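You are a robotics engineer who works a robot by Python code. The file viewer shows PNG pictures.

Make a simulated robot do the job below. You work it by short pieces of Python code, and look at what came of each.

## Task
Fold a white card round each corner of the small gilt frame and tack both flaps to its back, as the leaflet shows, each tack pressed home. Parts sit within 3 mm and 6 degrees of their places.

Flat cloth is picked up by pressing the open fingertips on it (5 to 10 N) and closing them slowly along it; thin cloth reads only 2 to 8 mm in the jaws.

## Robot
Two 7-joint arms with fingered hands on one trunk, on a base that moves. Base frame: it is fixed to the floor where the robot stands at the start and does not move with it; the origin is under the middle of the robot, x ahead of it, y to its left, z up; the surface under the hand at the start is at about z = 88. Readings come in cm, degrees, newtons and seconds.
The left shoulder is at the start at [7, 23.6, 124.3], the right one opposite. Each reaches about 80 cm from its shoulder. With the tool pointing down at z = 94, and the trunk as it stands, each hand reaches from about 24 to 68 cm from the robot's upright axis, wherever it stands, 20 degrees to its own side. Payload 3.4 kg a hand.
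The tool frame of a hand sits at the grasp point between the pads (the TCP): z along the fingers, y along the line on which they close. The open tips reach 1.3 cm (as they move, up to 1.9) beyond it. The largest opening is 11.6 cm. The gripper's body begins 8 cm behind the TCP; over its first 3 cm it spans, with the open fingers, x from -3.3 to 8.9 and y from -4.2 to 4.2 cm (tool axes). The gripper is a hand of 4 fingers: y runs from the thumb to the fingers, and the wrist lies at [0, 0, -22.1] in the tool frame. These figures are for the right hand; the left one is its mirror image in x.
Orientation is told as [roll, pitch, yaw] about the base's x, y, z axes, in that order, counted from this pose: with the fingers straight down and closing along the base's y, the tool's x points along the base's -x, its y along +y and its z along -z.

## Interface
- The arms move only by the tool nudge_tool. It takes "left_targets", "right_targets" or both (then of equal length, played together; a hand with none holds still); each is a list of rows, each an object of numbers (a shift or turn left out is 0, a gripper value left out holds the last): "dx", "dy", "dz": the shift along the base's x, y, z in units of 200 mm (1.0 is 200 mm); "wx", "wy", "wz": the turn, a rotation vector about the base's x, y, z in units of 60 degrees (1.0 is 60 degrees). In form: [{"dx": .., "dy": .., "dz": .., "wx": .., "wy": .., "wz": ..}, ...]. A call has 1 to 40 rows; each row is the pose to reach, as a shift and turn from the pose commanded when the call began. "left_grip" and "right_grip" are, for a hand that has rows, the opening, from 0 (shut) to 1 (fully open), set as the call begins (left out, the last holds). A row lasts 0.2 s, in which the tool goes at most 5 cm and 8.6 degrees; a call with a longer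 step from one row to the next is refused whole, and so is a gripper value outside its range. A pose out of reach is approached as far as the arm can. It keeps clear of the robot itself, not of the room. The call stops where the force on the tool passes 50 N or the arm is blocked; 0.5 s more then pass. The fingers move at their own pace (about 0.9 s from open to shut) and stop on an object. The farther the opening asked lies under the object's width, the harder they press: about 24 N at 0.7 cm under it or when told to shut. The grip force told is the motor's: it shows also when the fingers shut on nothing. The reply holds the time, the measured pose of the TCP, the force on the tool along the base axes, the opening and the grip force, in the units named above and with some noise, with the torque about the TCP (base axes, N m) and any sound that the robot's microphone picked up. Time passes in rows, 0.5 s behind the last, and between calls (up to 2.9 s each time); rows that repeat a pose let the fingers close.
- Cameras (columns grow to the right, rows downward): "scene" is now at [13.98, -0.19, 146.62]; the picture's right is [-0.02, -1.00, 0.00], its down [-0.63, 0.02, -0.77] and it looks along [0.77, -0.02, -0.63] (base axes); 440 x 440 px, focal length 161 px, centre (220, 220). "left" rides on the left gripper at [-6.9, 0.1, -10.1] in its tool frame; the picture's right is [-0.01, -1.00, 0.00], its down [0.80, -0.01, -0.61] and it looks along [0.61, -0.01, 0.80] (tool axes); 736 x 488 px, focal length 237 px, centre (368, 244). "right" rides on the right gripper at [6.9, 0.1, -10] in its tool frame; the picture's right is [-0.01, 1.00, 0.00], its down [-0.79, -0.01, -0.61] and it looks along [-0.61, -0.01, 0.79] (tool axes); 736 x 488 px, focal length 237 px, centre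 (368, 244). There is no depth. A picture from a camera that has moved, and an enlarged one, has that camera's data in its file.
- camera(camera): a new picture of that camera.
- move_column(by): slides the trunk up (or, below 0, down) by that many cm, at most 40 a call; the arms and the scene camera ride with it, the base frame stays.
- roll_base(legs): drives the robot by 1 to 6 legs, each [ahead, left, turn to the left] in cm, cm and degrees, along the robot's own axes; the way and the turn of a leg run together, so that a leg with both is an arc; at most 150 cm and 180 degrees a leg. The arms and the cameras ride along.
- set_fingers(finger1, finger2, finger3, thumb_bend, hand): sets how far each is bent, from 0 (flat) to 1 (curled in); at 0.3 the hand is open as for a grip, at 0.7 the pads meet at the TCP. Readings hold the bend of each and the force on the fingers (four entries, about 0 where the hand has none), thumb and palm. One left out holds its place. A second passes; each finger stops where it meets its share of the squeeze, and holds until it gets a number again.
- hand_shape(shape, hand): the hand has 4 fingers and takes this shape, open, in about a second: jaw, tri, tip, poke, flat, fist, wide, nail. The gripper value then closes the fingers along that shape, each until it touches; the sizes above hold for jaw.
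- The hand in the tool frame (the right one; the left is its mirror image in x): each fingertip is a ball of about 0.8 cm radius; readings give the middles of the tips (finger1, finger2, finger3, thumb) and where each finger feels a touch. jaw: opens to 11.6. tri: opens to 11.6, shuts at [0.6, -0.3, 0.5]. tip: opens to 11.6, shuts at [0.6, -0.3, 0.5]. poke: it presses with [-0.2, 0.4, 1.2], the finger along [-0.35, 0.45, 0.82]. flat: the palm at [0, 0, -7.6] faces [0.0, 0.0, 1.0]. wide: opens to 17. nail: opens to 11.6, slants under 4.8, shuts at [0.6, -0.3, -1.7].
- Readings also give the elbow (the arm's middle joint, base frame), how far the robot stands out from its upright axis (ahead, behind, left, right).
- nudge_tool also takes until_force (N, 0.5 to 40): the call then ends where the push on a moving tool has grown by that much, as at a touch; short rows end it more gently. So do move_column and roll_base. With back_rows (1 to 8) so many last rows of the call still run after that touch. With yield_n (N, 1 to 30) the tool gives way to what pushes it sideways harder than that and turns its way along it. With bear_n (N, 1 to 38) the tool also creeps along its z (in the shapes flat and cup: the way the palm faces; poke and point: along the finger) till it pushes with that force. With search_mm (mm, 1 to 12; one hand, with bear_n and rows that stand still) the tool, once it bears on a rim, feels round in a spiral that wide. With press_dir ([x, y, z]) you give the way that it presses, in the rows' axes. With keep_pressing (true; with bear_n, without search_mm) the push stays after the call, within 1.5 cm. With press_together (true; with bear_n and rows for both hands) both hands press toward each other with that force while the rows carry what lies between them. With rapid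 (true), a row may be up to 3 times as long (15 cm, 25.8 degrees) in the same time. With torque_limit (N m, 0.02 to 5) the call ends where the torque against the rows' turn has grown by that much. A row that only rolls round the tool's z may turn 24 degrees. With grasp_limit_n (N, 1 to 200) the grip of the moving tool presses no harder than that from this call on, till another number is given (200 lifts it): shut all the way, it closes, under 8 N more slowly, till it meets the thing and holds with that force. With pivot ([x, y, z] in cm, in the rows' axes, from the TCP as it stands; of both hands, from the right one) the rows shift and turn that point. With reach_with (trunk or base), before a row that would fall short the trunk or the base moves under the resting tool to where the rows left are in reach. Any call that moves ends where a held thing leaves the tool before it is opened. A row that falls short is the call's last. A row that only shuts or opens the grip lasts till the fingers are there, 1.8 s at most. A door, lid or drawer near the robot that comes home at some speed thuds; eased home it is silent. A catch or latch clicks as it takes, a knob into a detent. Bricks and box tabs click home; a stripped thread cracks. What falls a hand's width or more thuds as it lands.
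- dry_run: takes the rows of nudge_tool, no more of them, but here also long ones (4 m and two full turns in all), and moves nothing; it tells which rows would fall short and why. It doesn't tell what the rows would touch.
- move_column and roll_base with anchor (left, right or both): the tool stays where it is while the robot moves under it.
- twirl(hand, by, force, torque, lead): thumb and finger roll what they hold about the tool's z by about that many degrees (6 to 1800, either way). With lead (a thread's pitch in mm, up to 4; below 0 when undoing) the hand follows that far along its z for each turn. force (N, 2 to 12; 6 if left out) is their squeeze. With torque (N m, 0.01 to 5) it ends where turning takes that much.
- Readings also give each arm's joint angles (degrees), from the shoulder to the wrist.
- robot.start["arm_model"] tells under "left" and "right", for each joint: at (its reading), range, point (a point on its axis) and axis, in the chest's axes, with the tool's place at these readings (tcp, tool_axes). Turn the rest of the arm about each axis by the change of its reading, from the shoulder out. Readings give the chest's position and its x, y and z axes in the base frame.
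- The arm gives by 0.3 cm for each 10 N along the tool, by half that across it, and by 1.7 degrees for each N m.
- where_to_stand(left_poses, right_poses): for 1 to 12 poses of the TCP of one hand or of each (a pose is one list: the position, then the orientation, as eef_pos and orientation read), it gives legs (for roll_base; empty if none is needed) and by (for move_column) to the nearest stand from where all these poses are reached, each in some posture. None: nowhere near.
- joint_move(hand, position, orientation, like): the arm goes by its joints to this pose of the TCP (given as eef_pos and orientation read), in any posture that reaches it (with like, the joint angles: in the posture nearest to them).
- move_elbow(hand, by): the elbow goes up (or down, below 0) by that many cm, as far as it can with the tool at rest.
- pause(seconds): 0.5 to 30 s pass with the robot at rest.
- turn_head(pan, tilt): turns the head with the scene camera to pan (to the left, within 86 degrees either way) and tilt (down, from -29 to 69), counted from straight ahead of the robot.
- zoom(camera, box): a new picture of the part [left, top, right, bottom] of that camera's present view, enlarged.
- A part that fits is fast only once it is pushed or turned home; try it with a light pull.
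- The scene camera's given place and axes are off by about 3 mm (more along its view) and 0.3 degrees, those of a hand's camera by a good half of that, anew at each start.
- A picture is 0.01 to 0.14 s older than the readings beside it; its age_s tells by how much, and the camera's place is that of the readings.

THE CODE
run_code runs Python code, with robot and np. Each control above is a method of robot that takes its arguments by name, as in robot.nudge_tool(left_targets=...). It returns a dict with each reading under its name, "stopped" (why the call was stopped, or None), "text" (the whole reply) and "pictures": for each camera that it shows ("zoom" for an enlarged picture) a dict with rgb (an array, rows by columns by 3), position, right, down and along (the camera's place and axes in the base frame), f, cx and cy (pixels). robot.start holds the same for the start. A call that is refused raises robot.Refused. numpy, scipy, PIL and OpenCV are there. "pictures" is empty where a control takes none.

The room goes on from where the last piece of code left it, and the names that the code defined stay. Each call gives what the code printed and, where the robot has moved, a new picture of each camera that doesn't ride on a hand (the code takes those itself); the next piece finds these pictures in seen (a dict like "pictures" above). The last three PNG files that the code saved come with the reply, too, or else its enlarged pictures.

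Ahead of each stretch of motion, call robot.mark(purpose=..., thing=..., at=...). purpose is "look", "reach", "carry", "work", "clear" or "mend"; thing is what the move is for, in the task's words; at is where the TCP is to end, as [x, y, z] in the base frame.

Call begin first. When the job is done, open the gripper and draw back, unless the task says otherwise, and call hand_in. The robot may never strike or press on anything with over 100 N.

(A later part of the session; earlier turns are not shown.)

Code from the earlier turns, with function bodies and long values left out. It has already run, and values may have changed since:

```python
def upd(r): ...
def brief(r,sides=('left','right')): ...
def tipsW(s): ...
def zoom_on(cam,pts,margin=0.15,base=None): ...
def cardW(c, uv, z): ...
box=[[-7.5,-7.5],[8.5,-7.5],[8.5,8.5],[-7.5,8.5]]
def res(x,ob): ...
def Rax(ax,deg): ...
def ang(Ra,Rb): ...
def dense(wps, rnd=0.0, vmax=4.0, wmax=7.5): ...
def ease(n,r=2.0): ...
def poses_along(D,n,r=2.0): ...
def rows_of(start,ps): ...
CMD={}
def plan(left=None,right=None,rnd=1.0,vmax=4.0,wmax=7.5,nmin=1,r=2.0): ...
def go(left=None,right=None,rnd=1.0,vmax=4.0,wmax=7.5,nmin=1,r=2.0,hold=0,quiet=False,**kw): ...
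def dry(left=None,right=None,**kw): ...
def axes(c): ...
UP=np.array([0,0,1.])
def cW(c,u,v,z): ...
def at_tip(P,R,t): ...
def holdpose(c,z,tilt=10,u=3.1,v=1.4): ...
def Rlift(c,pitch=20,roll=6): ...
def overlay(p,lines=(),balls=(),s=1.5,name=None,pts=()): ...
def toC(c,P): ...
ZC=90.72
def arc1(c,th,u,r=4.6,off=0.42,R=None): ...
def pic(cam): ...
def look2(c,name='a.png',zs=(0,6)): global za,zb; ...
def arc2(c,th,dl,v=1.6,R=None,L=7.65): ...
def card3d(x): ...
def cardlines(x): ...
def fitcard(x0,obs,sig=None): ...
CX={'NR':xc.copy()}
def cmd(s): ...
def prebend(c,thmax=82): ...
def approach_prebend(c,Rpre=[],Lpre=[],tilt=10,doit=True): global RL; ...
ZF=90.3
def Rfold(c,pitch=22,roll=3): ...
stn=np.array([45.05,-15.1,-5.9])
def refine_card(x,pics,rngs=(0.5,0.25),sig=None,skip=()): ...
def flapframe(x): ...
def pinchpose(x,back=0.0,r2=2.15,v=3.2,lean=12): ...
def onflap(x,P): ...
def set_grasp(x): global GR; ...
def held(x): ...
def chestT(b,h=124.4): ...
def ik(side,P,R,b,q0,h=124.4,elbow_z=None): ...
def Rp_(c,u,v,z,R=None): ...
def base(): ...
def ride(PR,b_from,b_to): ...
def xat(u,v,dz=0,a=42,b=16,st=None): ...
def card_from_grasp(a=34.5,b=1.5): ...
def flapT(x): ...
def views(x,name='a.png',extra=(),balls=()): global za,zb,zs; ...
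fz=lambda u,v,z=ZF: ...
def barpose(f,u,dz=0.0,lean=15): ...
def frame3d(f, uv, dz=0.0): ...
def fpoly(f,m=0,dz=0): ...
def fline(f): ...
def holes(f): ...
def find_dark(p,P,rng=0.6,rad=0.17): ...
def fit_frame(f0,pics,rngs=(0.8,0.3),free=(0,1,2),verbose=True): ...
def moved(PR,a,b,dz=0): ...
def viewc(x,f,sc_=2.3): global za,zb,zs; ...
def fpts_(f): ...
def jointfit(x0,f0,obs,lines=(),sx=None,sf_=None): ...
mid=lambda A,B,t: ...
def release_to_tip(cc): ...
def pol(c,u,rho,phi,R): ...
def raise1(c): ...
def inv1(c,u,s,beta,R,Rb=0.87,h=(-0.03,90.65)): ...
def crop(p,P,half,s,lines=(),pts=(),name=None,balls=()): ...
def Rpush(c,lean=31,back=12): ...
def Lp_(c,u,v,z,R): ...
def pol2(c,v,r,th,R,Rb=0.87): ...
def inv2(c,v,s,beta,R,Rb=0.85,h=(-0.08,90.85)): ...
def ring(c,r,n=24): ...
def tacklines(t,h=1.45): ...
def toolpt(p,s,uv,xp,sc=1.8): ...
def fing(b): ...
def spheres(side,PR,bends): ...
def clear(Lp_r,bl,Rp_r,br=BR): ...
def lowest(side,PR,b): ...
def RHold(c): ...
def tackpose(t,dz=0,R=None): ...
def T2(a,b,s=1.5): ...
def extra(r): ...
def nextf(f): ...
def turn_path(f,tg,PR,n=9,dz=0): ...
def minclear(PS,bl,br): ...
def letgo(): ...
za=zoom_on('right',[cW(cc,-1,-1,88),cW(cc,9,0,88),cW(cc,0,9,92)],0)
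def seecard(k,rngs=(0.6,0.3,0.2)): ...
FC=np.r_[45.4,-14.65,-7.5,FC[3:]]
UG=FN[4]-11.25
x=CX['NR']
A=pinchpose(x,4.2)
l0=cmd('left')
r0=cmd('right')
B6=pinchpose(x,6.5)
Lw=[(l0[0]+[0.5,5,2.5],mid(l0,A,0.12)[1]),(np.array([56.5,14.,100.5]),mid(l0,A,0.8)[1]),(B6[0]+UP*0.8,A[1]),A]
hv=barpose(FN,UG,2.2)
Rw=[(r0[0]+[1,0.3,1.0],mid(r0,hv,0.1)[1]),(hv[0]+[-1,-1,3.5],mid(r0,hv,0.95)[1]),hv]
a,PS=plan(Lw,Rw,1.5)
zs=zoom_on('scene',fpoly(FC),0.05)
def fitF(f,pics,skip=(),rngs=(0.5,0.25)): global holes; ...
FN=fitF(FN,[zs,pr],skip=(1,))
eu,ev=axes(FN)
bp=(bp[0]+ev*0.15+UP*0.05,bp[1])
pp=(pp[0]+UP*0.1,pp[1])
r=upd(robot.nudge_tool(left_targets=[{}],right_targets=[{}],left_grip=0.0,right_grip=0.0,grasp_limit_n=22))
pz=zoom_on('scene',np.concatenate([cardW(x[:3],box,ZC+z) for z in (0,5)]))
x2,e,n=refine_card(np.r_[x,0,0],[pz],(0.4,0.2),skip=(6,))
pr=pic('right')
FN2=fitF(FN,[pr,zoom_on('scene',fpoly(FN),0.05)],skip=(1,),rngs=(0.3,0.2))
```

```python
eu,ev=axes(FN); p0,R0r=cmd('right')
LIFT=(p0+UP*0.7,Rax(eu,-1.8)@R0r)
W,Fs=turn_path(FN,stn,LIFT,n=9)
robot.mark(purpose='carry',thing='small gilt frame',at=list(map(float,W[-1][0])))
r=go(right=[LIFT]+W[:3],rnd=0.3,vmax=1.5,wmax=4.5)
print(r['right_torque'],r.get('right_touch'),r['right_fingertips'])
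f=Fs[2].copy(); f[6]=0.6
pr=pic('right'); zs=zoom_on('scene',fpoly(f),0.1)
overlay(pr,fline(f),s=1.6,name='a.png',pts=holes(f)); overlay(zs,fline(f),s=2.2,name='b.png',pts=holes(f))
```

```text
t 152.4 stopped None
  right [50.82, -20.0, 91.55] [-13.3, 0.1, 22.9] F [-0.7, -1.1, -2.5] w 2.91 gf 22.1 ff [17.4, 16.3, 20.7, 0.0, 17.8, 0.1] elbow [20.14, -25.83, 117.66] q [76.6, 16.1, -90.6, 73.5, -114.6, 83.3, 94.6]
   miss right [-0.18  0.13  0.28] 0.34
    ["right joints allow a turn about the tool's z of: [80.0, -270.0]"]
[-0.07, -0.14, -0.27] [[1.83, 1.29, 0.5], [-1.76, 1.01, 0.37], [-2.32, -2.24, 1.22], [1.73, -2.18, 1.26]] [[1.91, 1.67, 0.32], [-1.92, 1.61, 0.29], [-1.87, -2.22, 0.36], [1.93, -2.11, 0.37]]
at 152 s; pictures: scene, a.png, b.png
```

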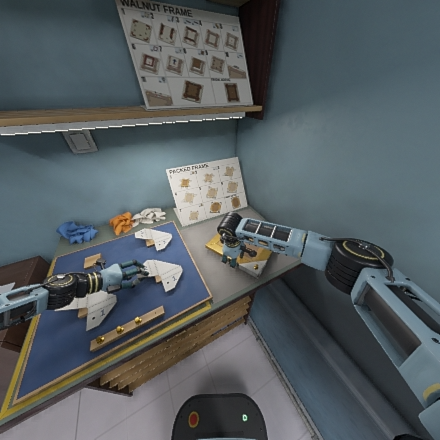

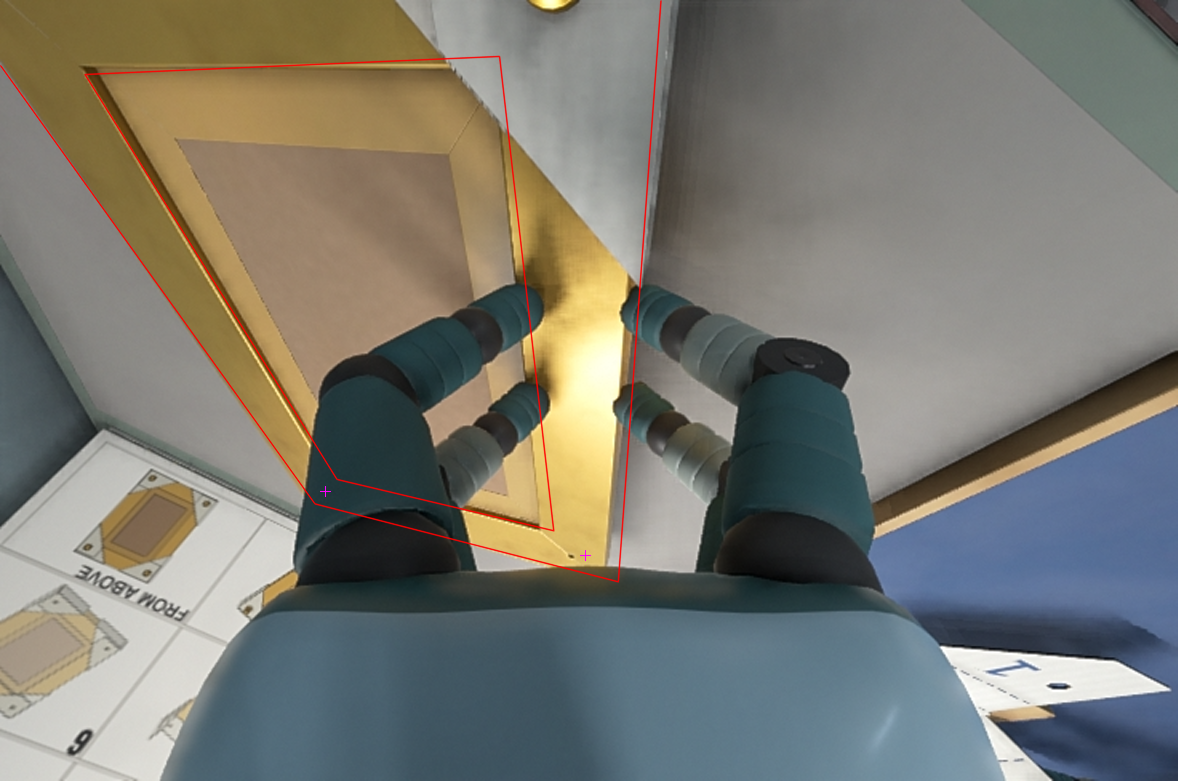

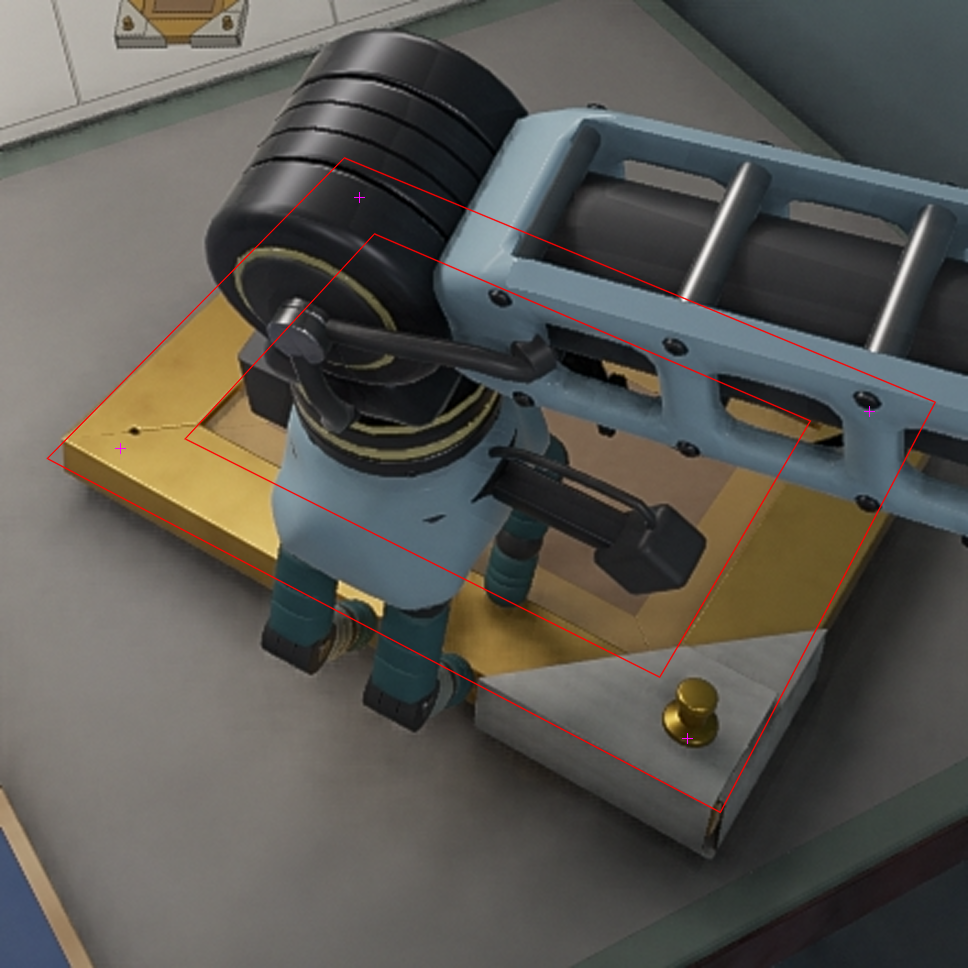

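```python
tg=stn+np.array([-0.25,0.15,1.3])
W,Fs=turn_path(FN,tg,LIFT,n=9)
l0=cmd('left'); SB=held(xat(-8.5,-2.8,7.5,55,3))
Lw=[(l0[0]+UP*3.5,l0[1]),(np.r_[l0[0][:2]*0.5+SB[0][:2]*0.5,SB[0][2]+0.3],mid(l0,SB,0.45)[1]),SB]
a,PS=plan(Lw,W[3:],0.6,3.0,5.0); print(minclear(PS,[.71]*4,[.6]*4))
d=dry(Lw,W[3:],rnd=0.6,vmax=3.0,wmax=5.0)
robot.mark(purpose='carry',thing='small gilt frame and white card',at=list(map(float,W[-1][0])))
r=go(Lw,W[3:],rnd=0.6,vmax=3.0,wmax=5.0)
print(r['right_torque'],r.get('right_touch'))
f=np.r_[stn,ZF,FN[4:6],0.8,0]
pr=pic('right'); pl=pic('left'); zs=zoom_on('scene',fpoly(f),0.1)
overlay(pr,fline(f),s=1.6,name='a.png',pts=holes(f)); overlay(zs,fline(f),s=2.2,name='b.png',pts=holes(f)); overlay(pl,fline(f),s=1.6,name='c.png',pts=holes(f));
```

```text
(np.float64(18.93), 'f3p', 'wrist')
15 rows: every row is in reach
left fingertips at the last pose, as now bent (base frame): [[48.3, -3.4, 99.7], [44.6, -3.5, 99.1], [44.5, -4.4, 99.6], [48.2, -4.3, 100.3]]
right fingertips at the last pose, as now bent (base frame): [[43.6, -31.5, 90.6], [44.0, -27.7, 90.7], [47.7, -28.0, 91.4], [47.3, -31.8, 91.5]]
t 157.0 stopped None
  left [46.3, -3.84, 99.99] [-30.9, -9.0, 0.4] F [-0.3, 0.7, -0.7] w 0.03 gf 22.0 ff [18.3, 20.5, 20.8, 0.0, 18.0, 0.0] elbow [53.38, 35.13, 127.25] q [100.9, 44.0, -111.5, 128.8, -119.1, 52.0, 36.4]
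  right [45.3, -29.85, 91.4] [-13.0, -0.1, 85.2] F [0.1, -1.4, -2.7] w 2.87 gf 22.3 ff [18.2, 17.8, 19.9, 0.0, 18.9, 0.0] elbow [10.22, -32.87, 119.15] q [76.6, 42.0, -90.6, 86.0, -103.6, 67.3, 18.3]
   miss left [-0.06 -0.01 -0.07] 0.32
   miss right [-0.08 -0.01  0.13] 0.3
    ["left joints allow a turn about the tool's z of: [240.0, -190.0]", "right joints allow a turn about the tool's z of: [160.0, -190.0]"]
[0.04, -0.01, -0.16] [[1.84, 1.3, 0.48], [-1.84, 1.12, 0.39], [-2.24, -2.27, 1.31], [1.63, -2.31, 1.18]]
at 157 s; pictures: scene, a.png, b.png, c.png
```

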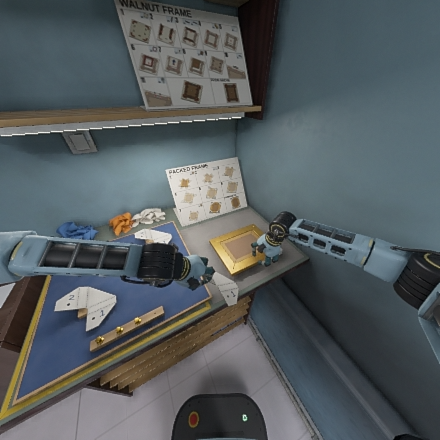

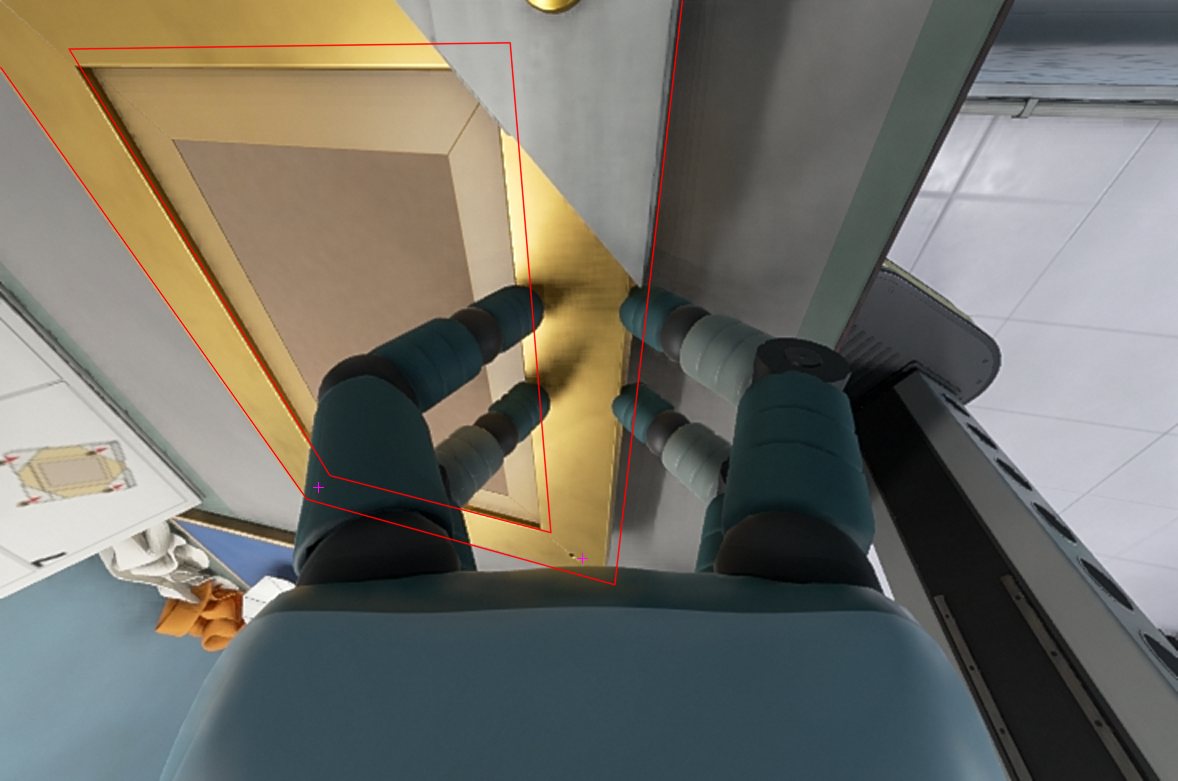

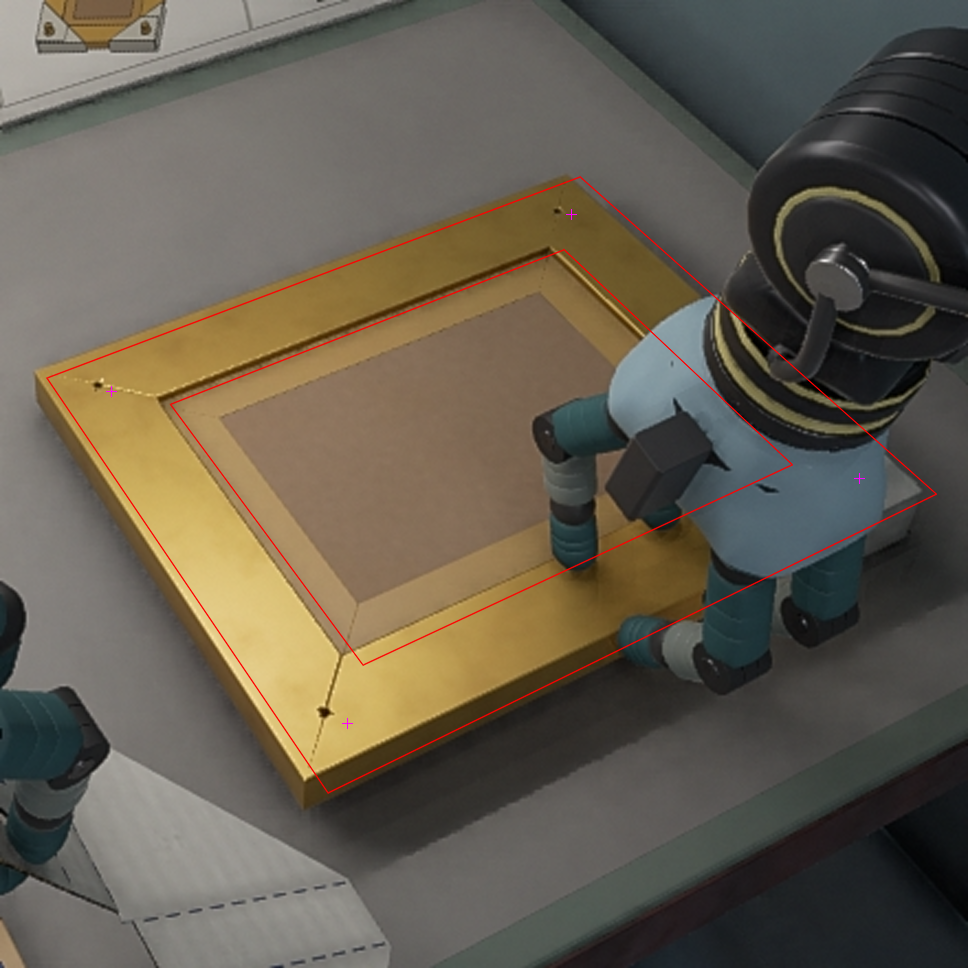

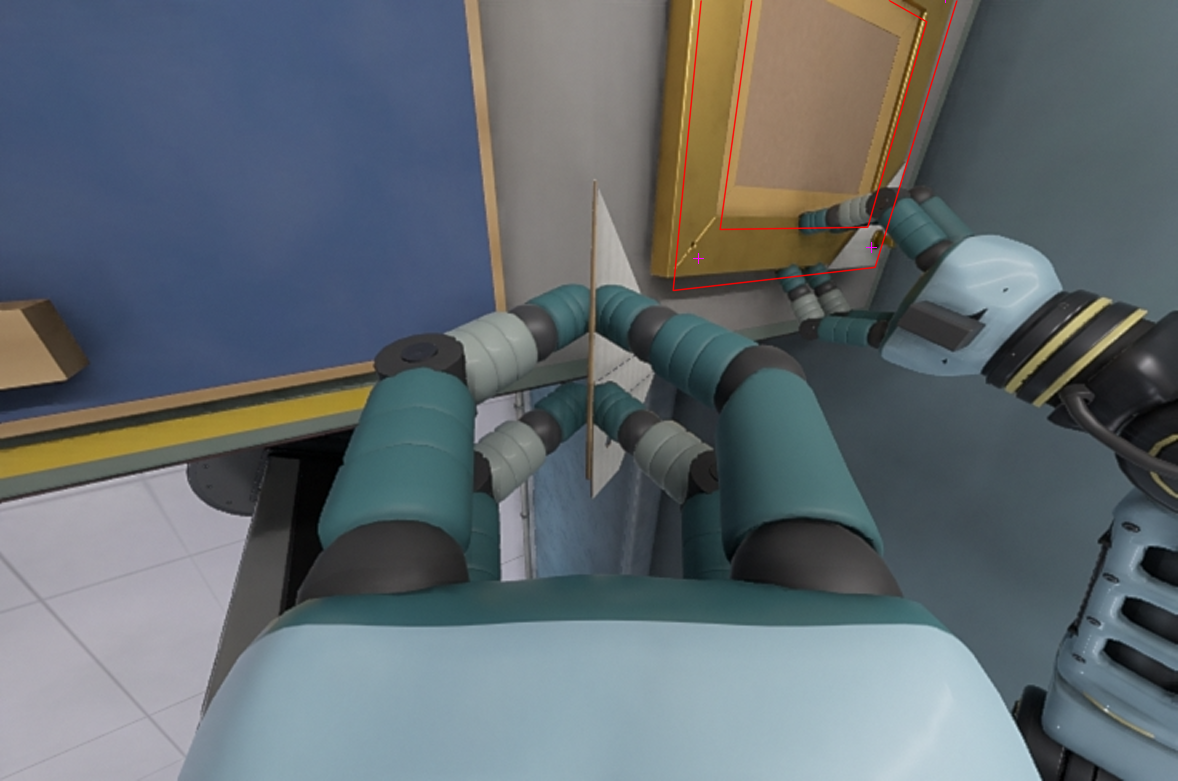

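```python
def fitF(f,pics,skip=(),rngs=(0.5,0.25),free=(0,1,2)):
    global holes
    h0=holes
    try:
        holes=lambda g:np.array([h if i not in skip else h+[0,0,500] for i,h in enumerate(h0(g))])
        return fit_frame(f,pics,rngs,free)
    finally: holes=h0
eu,ev=axes(stn); f0=f.copy(); f0[:2]+=(-0.55*eu+0.5*ev)[:2]
zb=zoom_on('left',fpoly(f0)[[0,1,3]],0.05)
F2=fitF(f0,[zs,zb,pr],skip=(1,),rngs=(0.6,0.3,0.2),free=(0,1,2,6,7)); print(toC(stn,[F2[0],F2[1],0]),frame3d(F2,[[0,0],[8.5,0],[0,8.5]])[:,2]-ZF)
overlay(pr,fline(F2),s=1.6,name='a.png',pts=holes(F2)); overlay(zs,fline(F2),s=2.2,name='b.png',pts=holes(F2)); overlay(zb,fline(F2),s=1.6,name='c.png',pts=holes(F2));
```

```text
frame [ 45.86 -14.73  -6.47  90.3   26.05  21.05   0.72  -0.25] edges 10 holes [('scene', 0), ('scene', 2), ('scene', 3), ('left', 0), ('right', 0), ('right', 3)] res 0.52
[-0.45  0.77  0.  ] [0.47 0.55 0.18]
at 157 s; pictures: a.png, b.png, c.png
```

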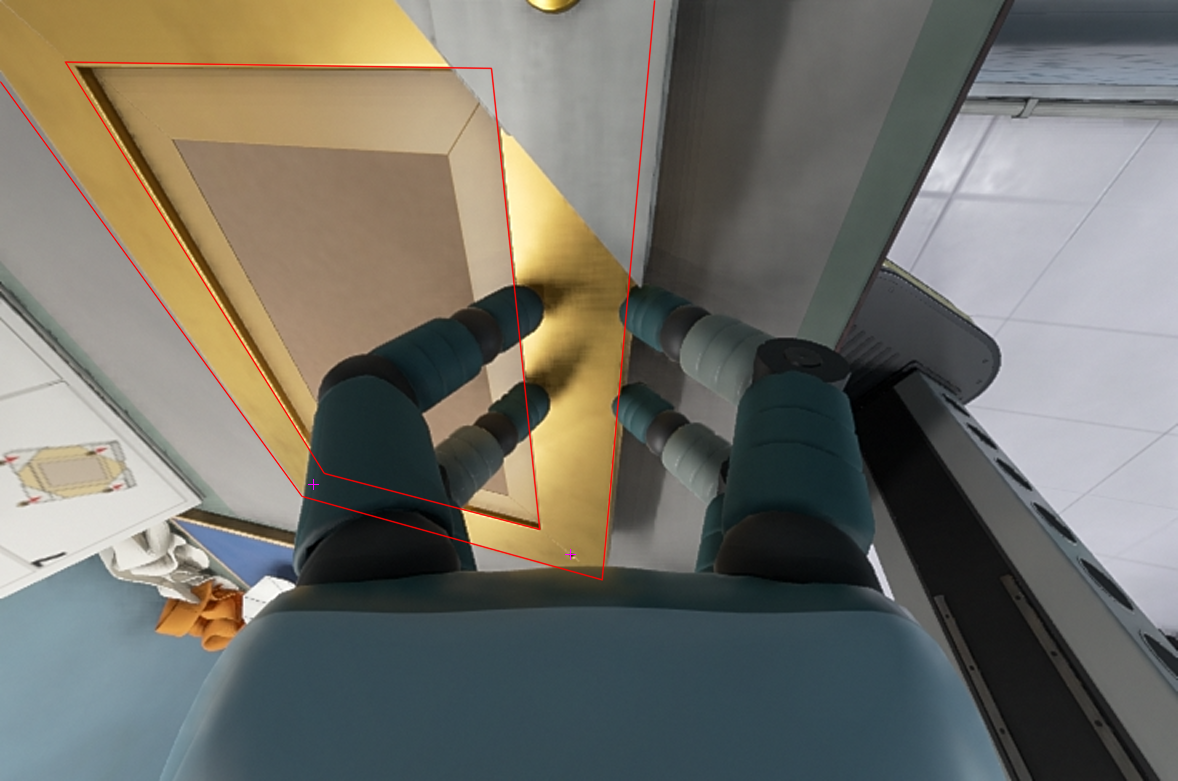

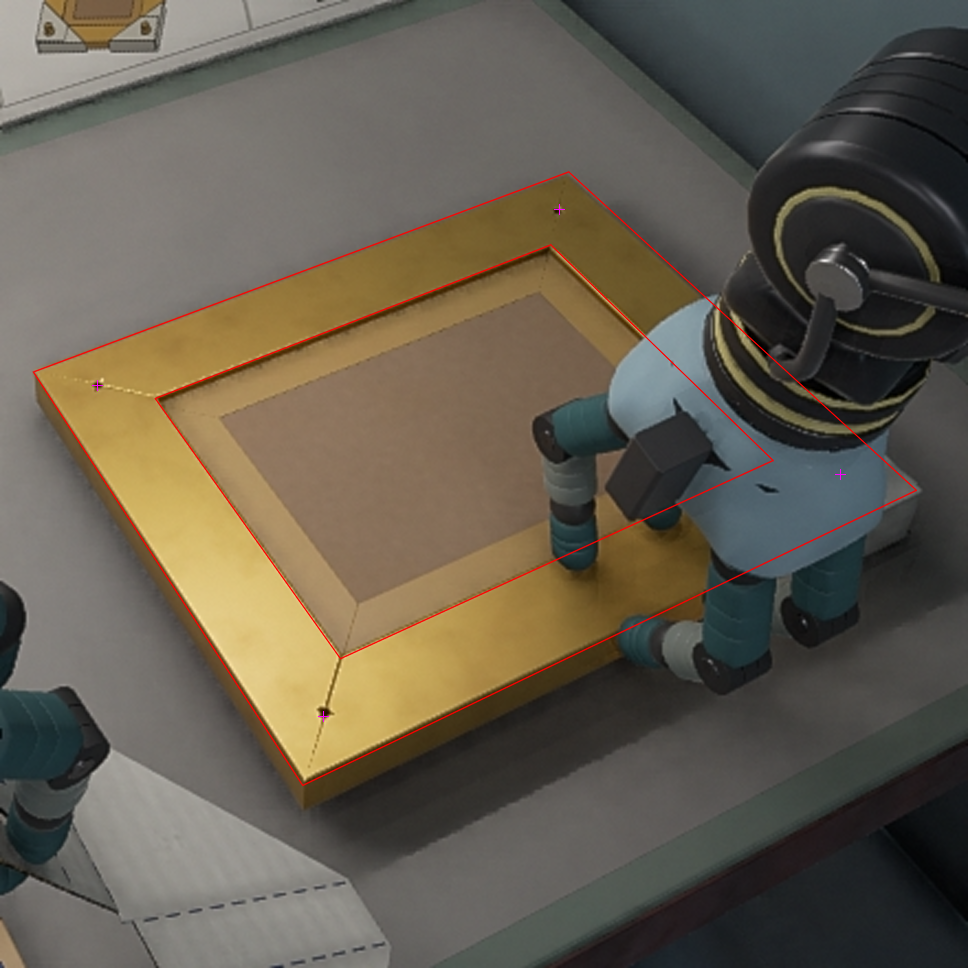

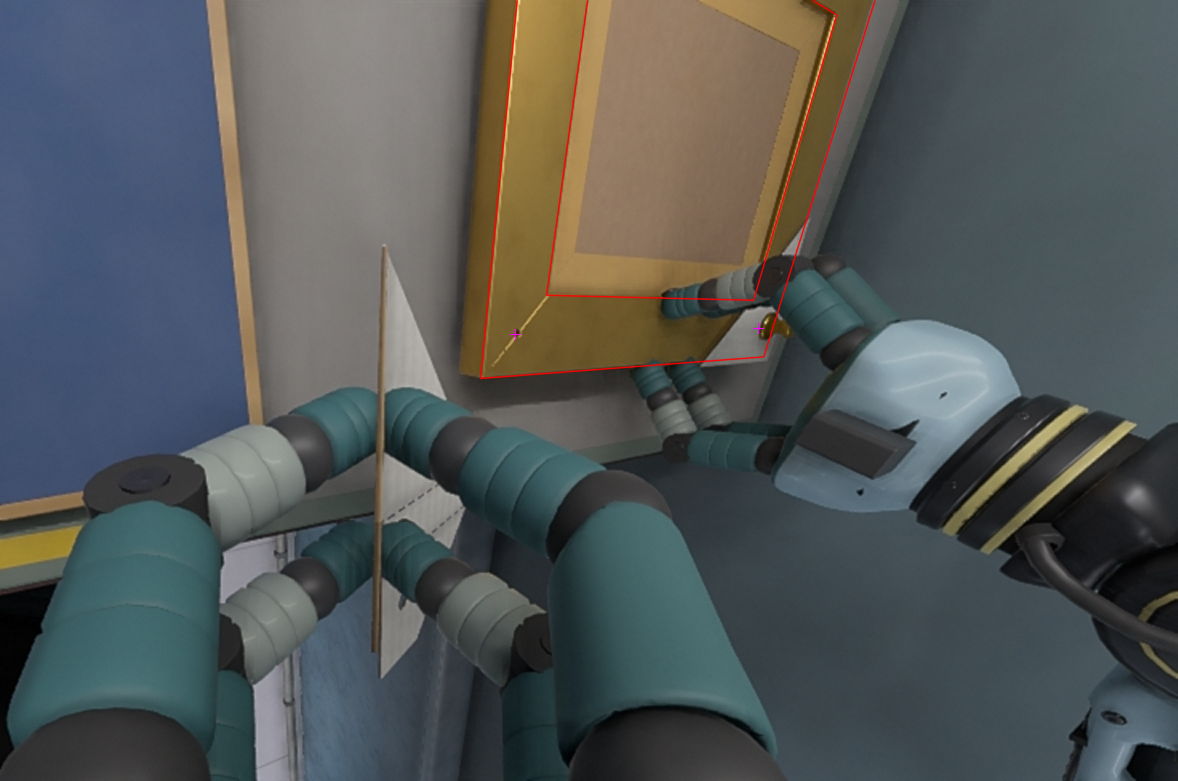

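```python
eu,ev=axes(stn); st2=np.r_[(stn[:2]+(-0.4*eu-0.05*ev)[:2]),-6.4]
Rt=moved(cmd('right'),F2,st2,0.2); eu,ev=axes(st2); Rt=(Rt[0],Rax(eu,-0.5)@Rt[1])
Lw=[held(xat(-7.2,-2.7,2.5,55,3,st2)),held(xat(-6.6,-2.6,0.05,55,3,st2)),held(xat(-1.3,-0.9,0.05,55,3,st2))]
robot.mark(purpose='carry',thing='white card',at=list(map(float,Lw[-1][0])))
a,PS=plan(Lw,[Rt],0.6,1.5)
n=len(PS['left']); r0=cmd('right'); Rs=[mid(r0,Rt,min(1,(i+1)/4)) for i in range(n)]
r=upd(robot.nudge_tool(left_targets=a['left_targets'],right_targets=rows_of(r0,Rs))); CMD['left']=Lw[-1]; CMD['right']=Rt; brief(r); print(extra(r))
f=np.r_[st2,ZF,FN[4:6],0.75,0]; x=xat(-1.3,-0.9,0,55,3,st2)
viewc(x,f)
```

```text
t 159.8 stopped None
  left [47.4, -10.84, 92.37] [-30.8, -9.0, -0.1] F [0.1, -1.0, 0.2] w 0.03 gf 22.4 ff [18.5, 20.5, 20.7, 0.1, 18.3, 0.0] elbow [53.24, 27.59, 123.18] q [90.7, 27.9, -113.5, 108.5, -125.1, 45.4, 37.6]
  right [44.46, -29.68, 91.54] [-12.6, 0.1, 85.6] F [0.4, -0.2, -2.1] w 2.88 gf 21.7 ff [16.5, 18.3, 19.6, 0.0, 19.8, 0.0] elbow [9.45, -33.07, 119.33] q [77.7, 43.5, -91.8, 88.3, -103.1, 67.4, 19.0]
[]
at 160 s; pictures: scene, a.png, b.png, c.png
```

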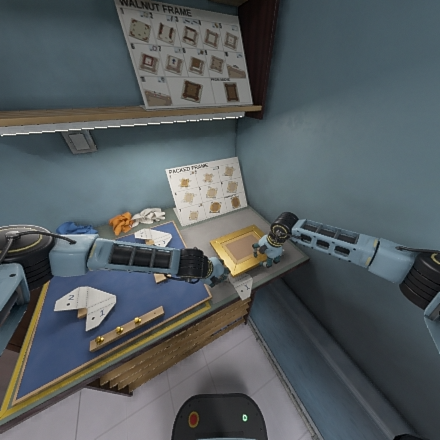

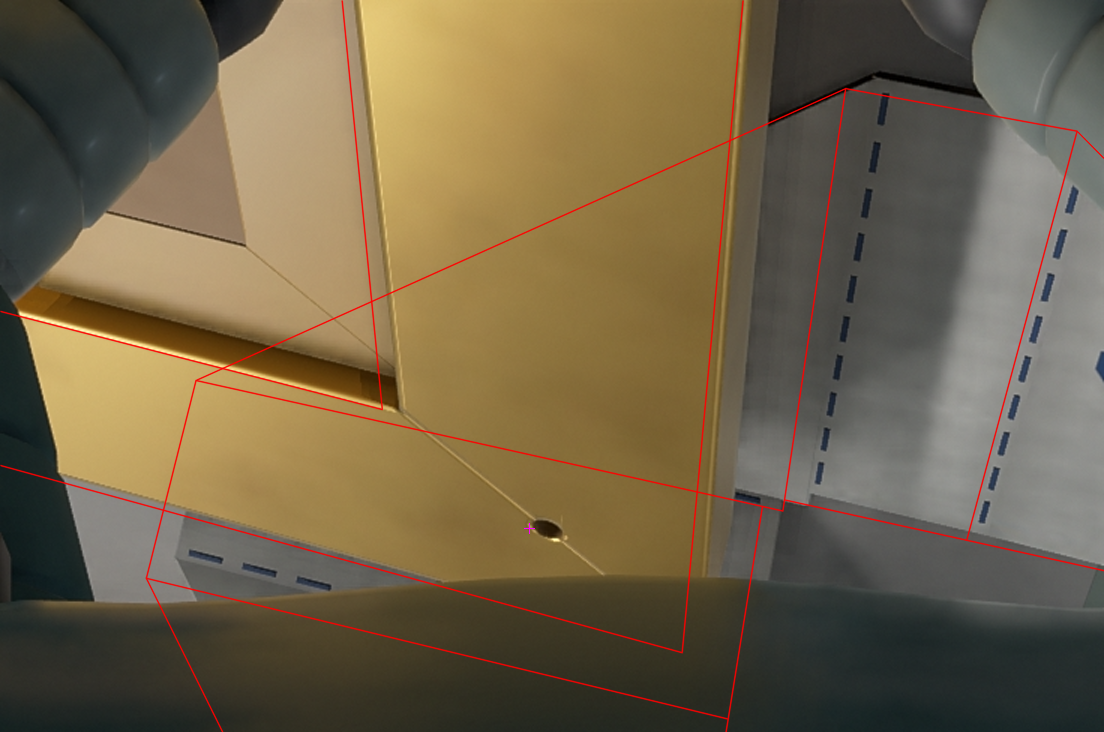

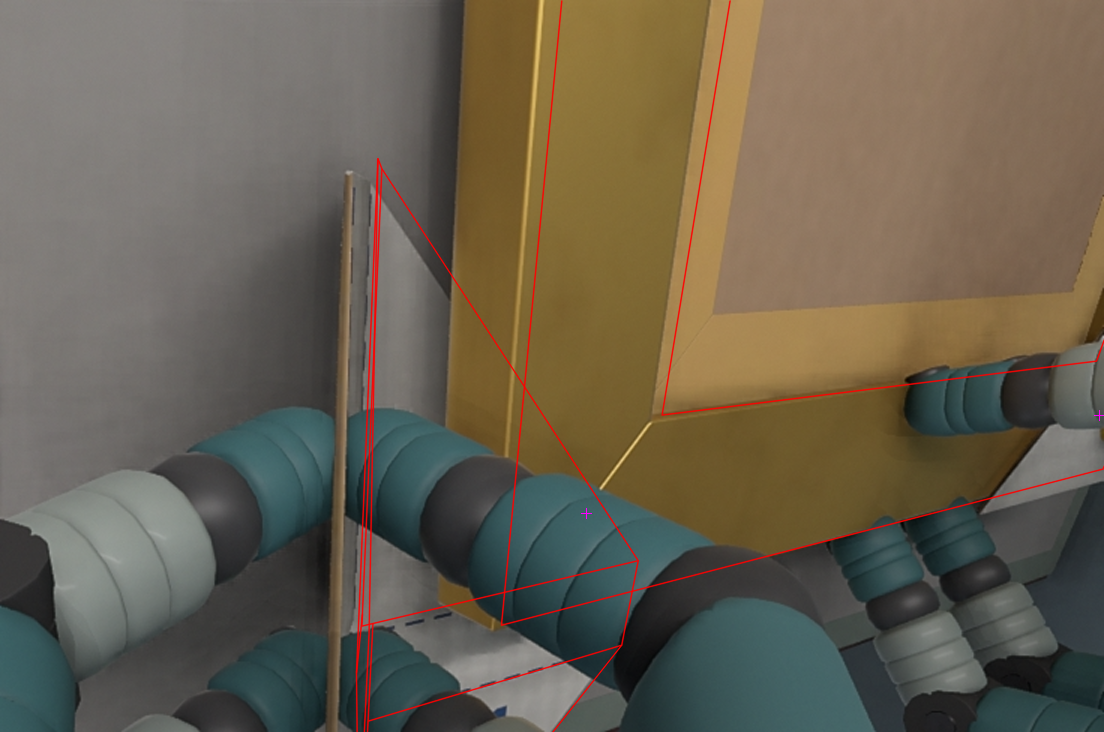

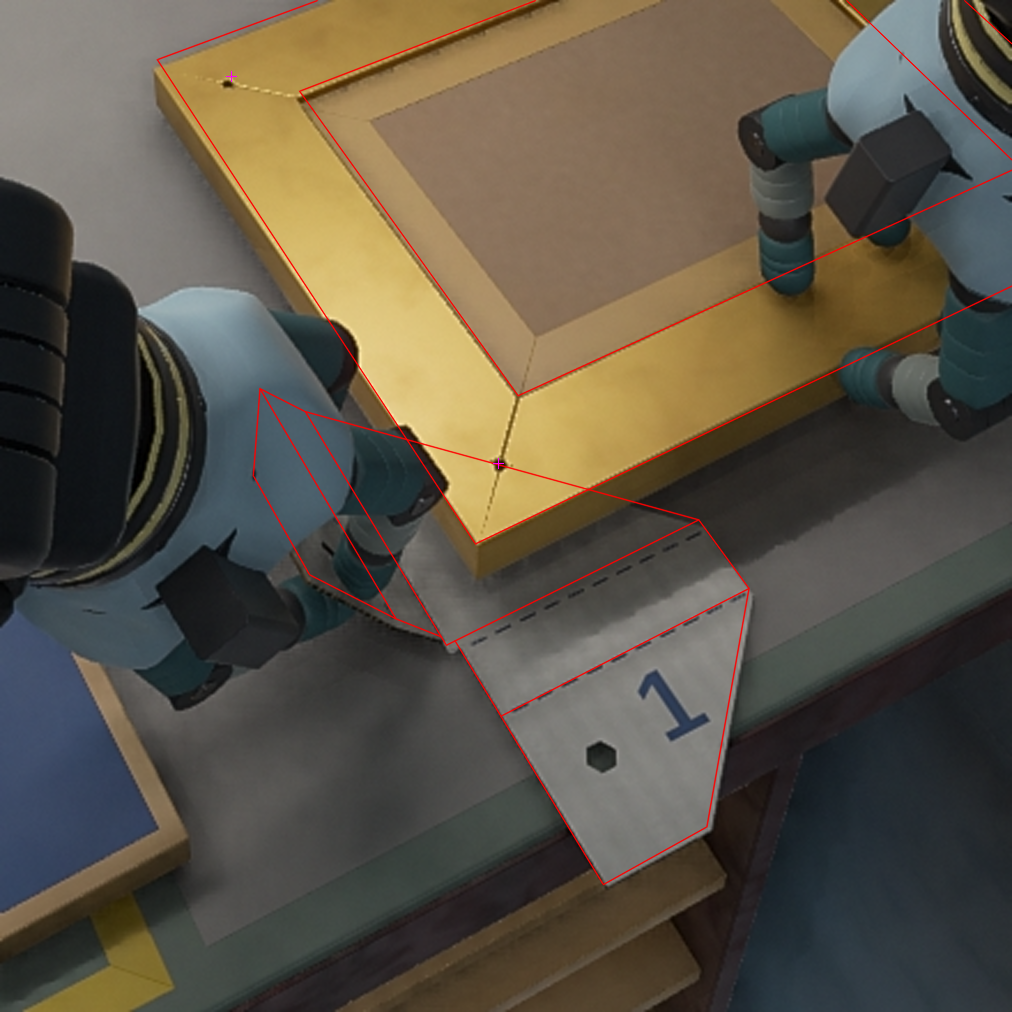

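```python
x,f=jointfit(xat(-1.3,-1.0,0,53,6,st2),np.r_[st2,ZF,FN[4:6],0.7,0],[(za,1.5,{'fh':(547,528),'fi':(400,411),'O':(808,505),'U':(880,77),((0,0),(10,0)):[(746,0),(706,570)],((0,0),(0,10)):[(60,475),(440,581)],('r1','ti1'):[(815,494),(1100,567)],'wo2':(0,0)} if False else {'fh':(547,528),'fi':(400,411),'O':(808,505),'U':(880,77),((0,0),(10,0)):[(746,0),(706,570)],((0,0),(0,10)):[(60,475),(440,581)],('r1','ti1'):[(815,494),(1100,567)]}),
 (zs,2.3,{'fh':(500,465),'fc':(477,545),'fi':(518,396),'O':(450,652),'U':(703,525),'wo1':(752,594),'to1':(712,831),'ti1':(607,886),'h1':(601,757),((0,0),(0,10)):[(157,70)]}),
 (zb,1.5,{'fi':(651,422),'fc':(494,630),'wo2':(349,173),'V':(372,185),((0,0),(0,10)):[(541,0),(508,450)],((0,0),(10,0)):[(690,580),(980,512)]})],sf_=[1,1,1.5,.03,.01,.01,.3,.05])
LL=cardlines(x)+fline(f)
overlay(za,LL,s=1.5,name='a.png',pts=holes(f)); overlay(zb,LL,s=1.5,name='b.png',pts=holes(f)); overlay(zs,LL,s=2.3,name='c.png',pts=holes(f));
```

```text
card [ 44.07 -13.26  -6.63  88.21   1.12   0.73  50.     6.  ] 
frame [ 44.91 -14.64  -5.86  90.29  26.05  21.05   0.88  -0.05] 
card in frame [-1.29 -0.98] yaw -0.76 worst 5.9 [ 0.07  0.07  0.11 -0.05  0.03 -0.01 -0.01 -0.14  0.08]
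at 160 s; pictures: a.png, b.png, c.png
```

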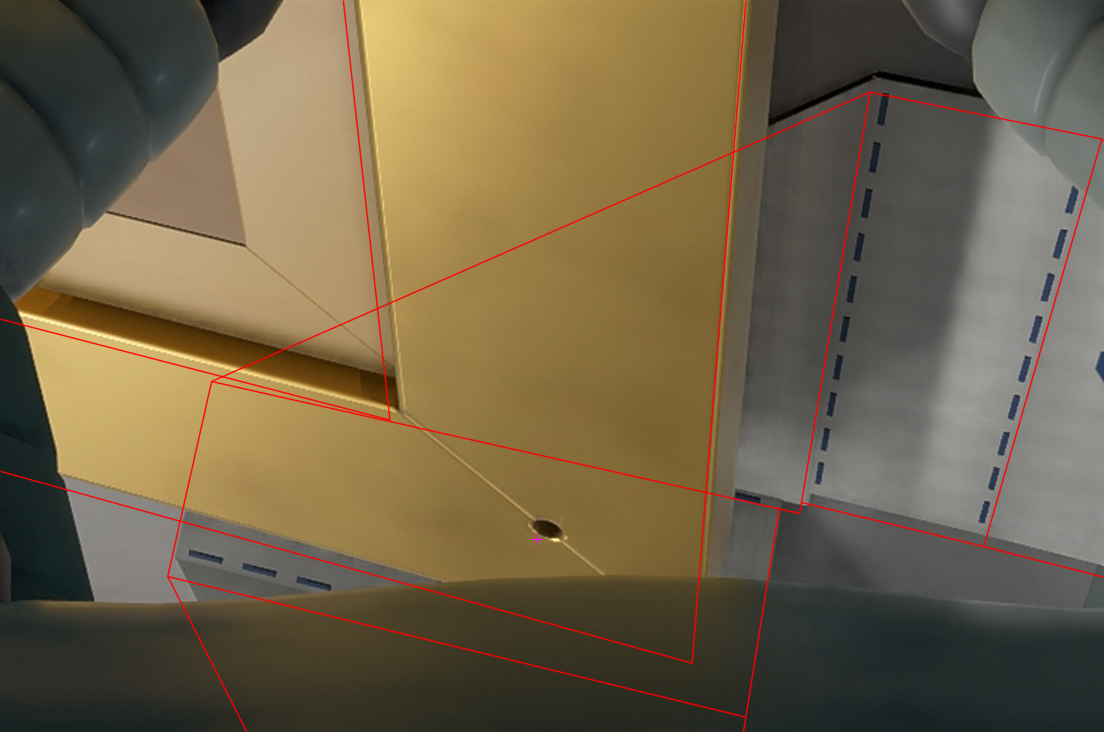

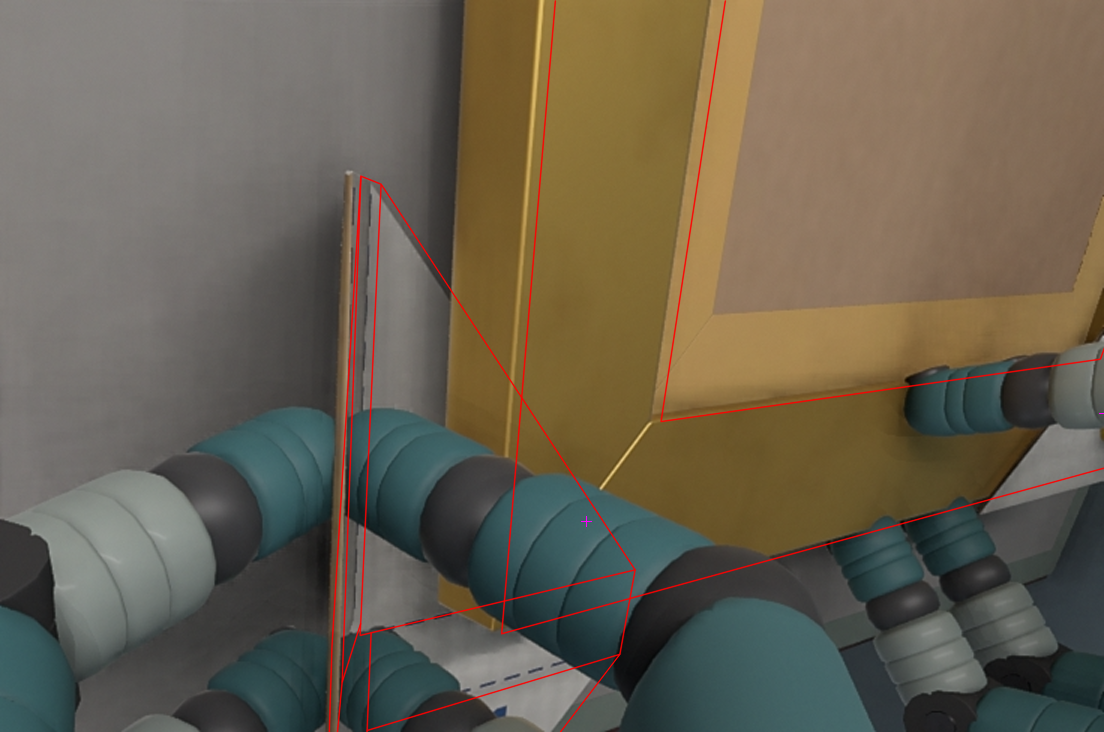

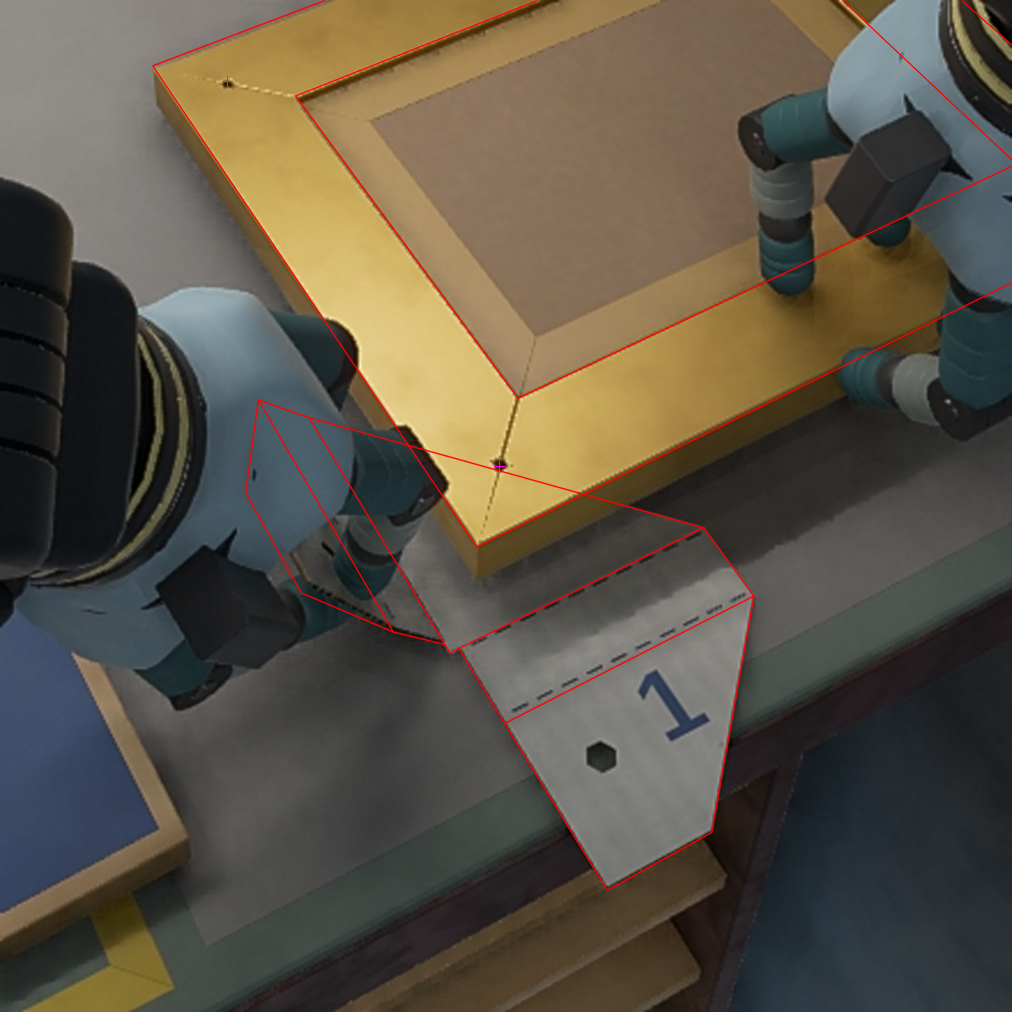

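```python
def seat(x,f,tu=-0.19,tv=-0.14,up=0.1):
    ctg=xat(tu,tv,st=f[:3])[:3]; l0=cmd('left'); r0=cmd('right'); eu,ev=axes(f)
    Lt=moved(l0,x,ctg,up); dl=f[6]-0.15
    R2=(r0[0]-UP*(dl*0.93+0.03),Rax(eu,np.degrees(dl/f[5]))@r0[1])
    Ls=[mid(l0,Lt,0.35),mid(l0,Lt,0.8),Lt,Lt,Lt,Lt]; Rs=[r0,r0,mid(r0,R2,0.15),mid(r0,R2,0.5),mid(r0,R2,0.85),R2]
    robot.mark(purpose='carry',thing='white card',at=list(map(float,Lt[0])))
    r=upd(robot.nudge_tool(left_targets=rows_of(l0,Ls),right_targets=rows_of(r0,Rs))); CMD['left']=Lt; CMD['right']=R2; brief(r); print(extra(r))
    return xat(tu,tv,0,54,3,st=f[:3]),np.r_[f[:6],0.15,0]
xc,fc=seat(x,f)
viewc(xc,fc)
```

```text
t 161.5 stopped None
  left [48.28, -12.01, 92.6] [-31.0, -9.1, 0.7] F [0.5, -1.6, -1.7] w 0.03 gf 21.8 ff [18.2, 20.2, 21.2, 0.0, 17.3, 0.0] elbow [52.76, 26.33, 122.97] q [90.4, 26.2, -112.8, 105.5, -124.0, 45.3, 36.9]
  right [44.34, -29.8, 90.78] [-14.6, 0.0, 85.4] F [-0.8, 0.7, -1.3] w 2.87 gf 22.0 ff [17.7, 18.7, 19.7, 0.0, 18.8, 0.0] elbow [9.04, -33.49, 118.94] q [76.6, 44.8, -92.0, 89.8, -104.8, 64.6, 19.9]
[]
at 161 s; pictures: scene, a.png, b.png, c.png
```

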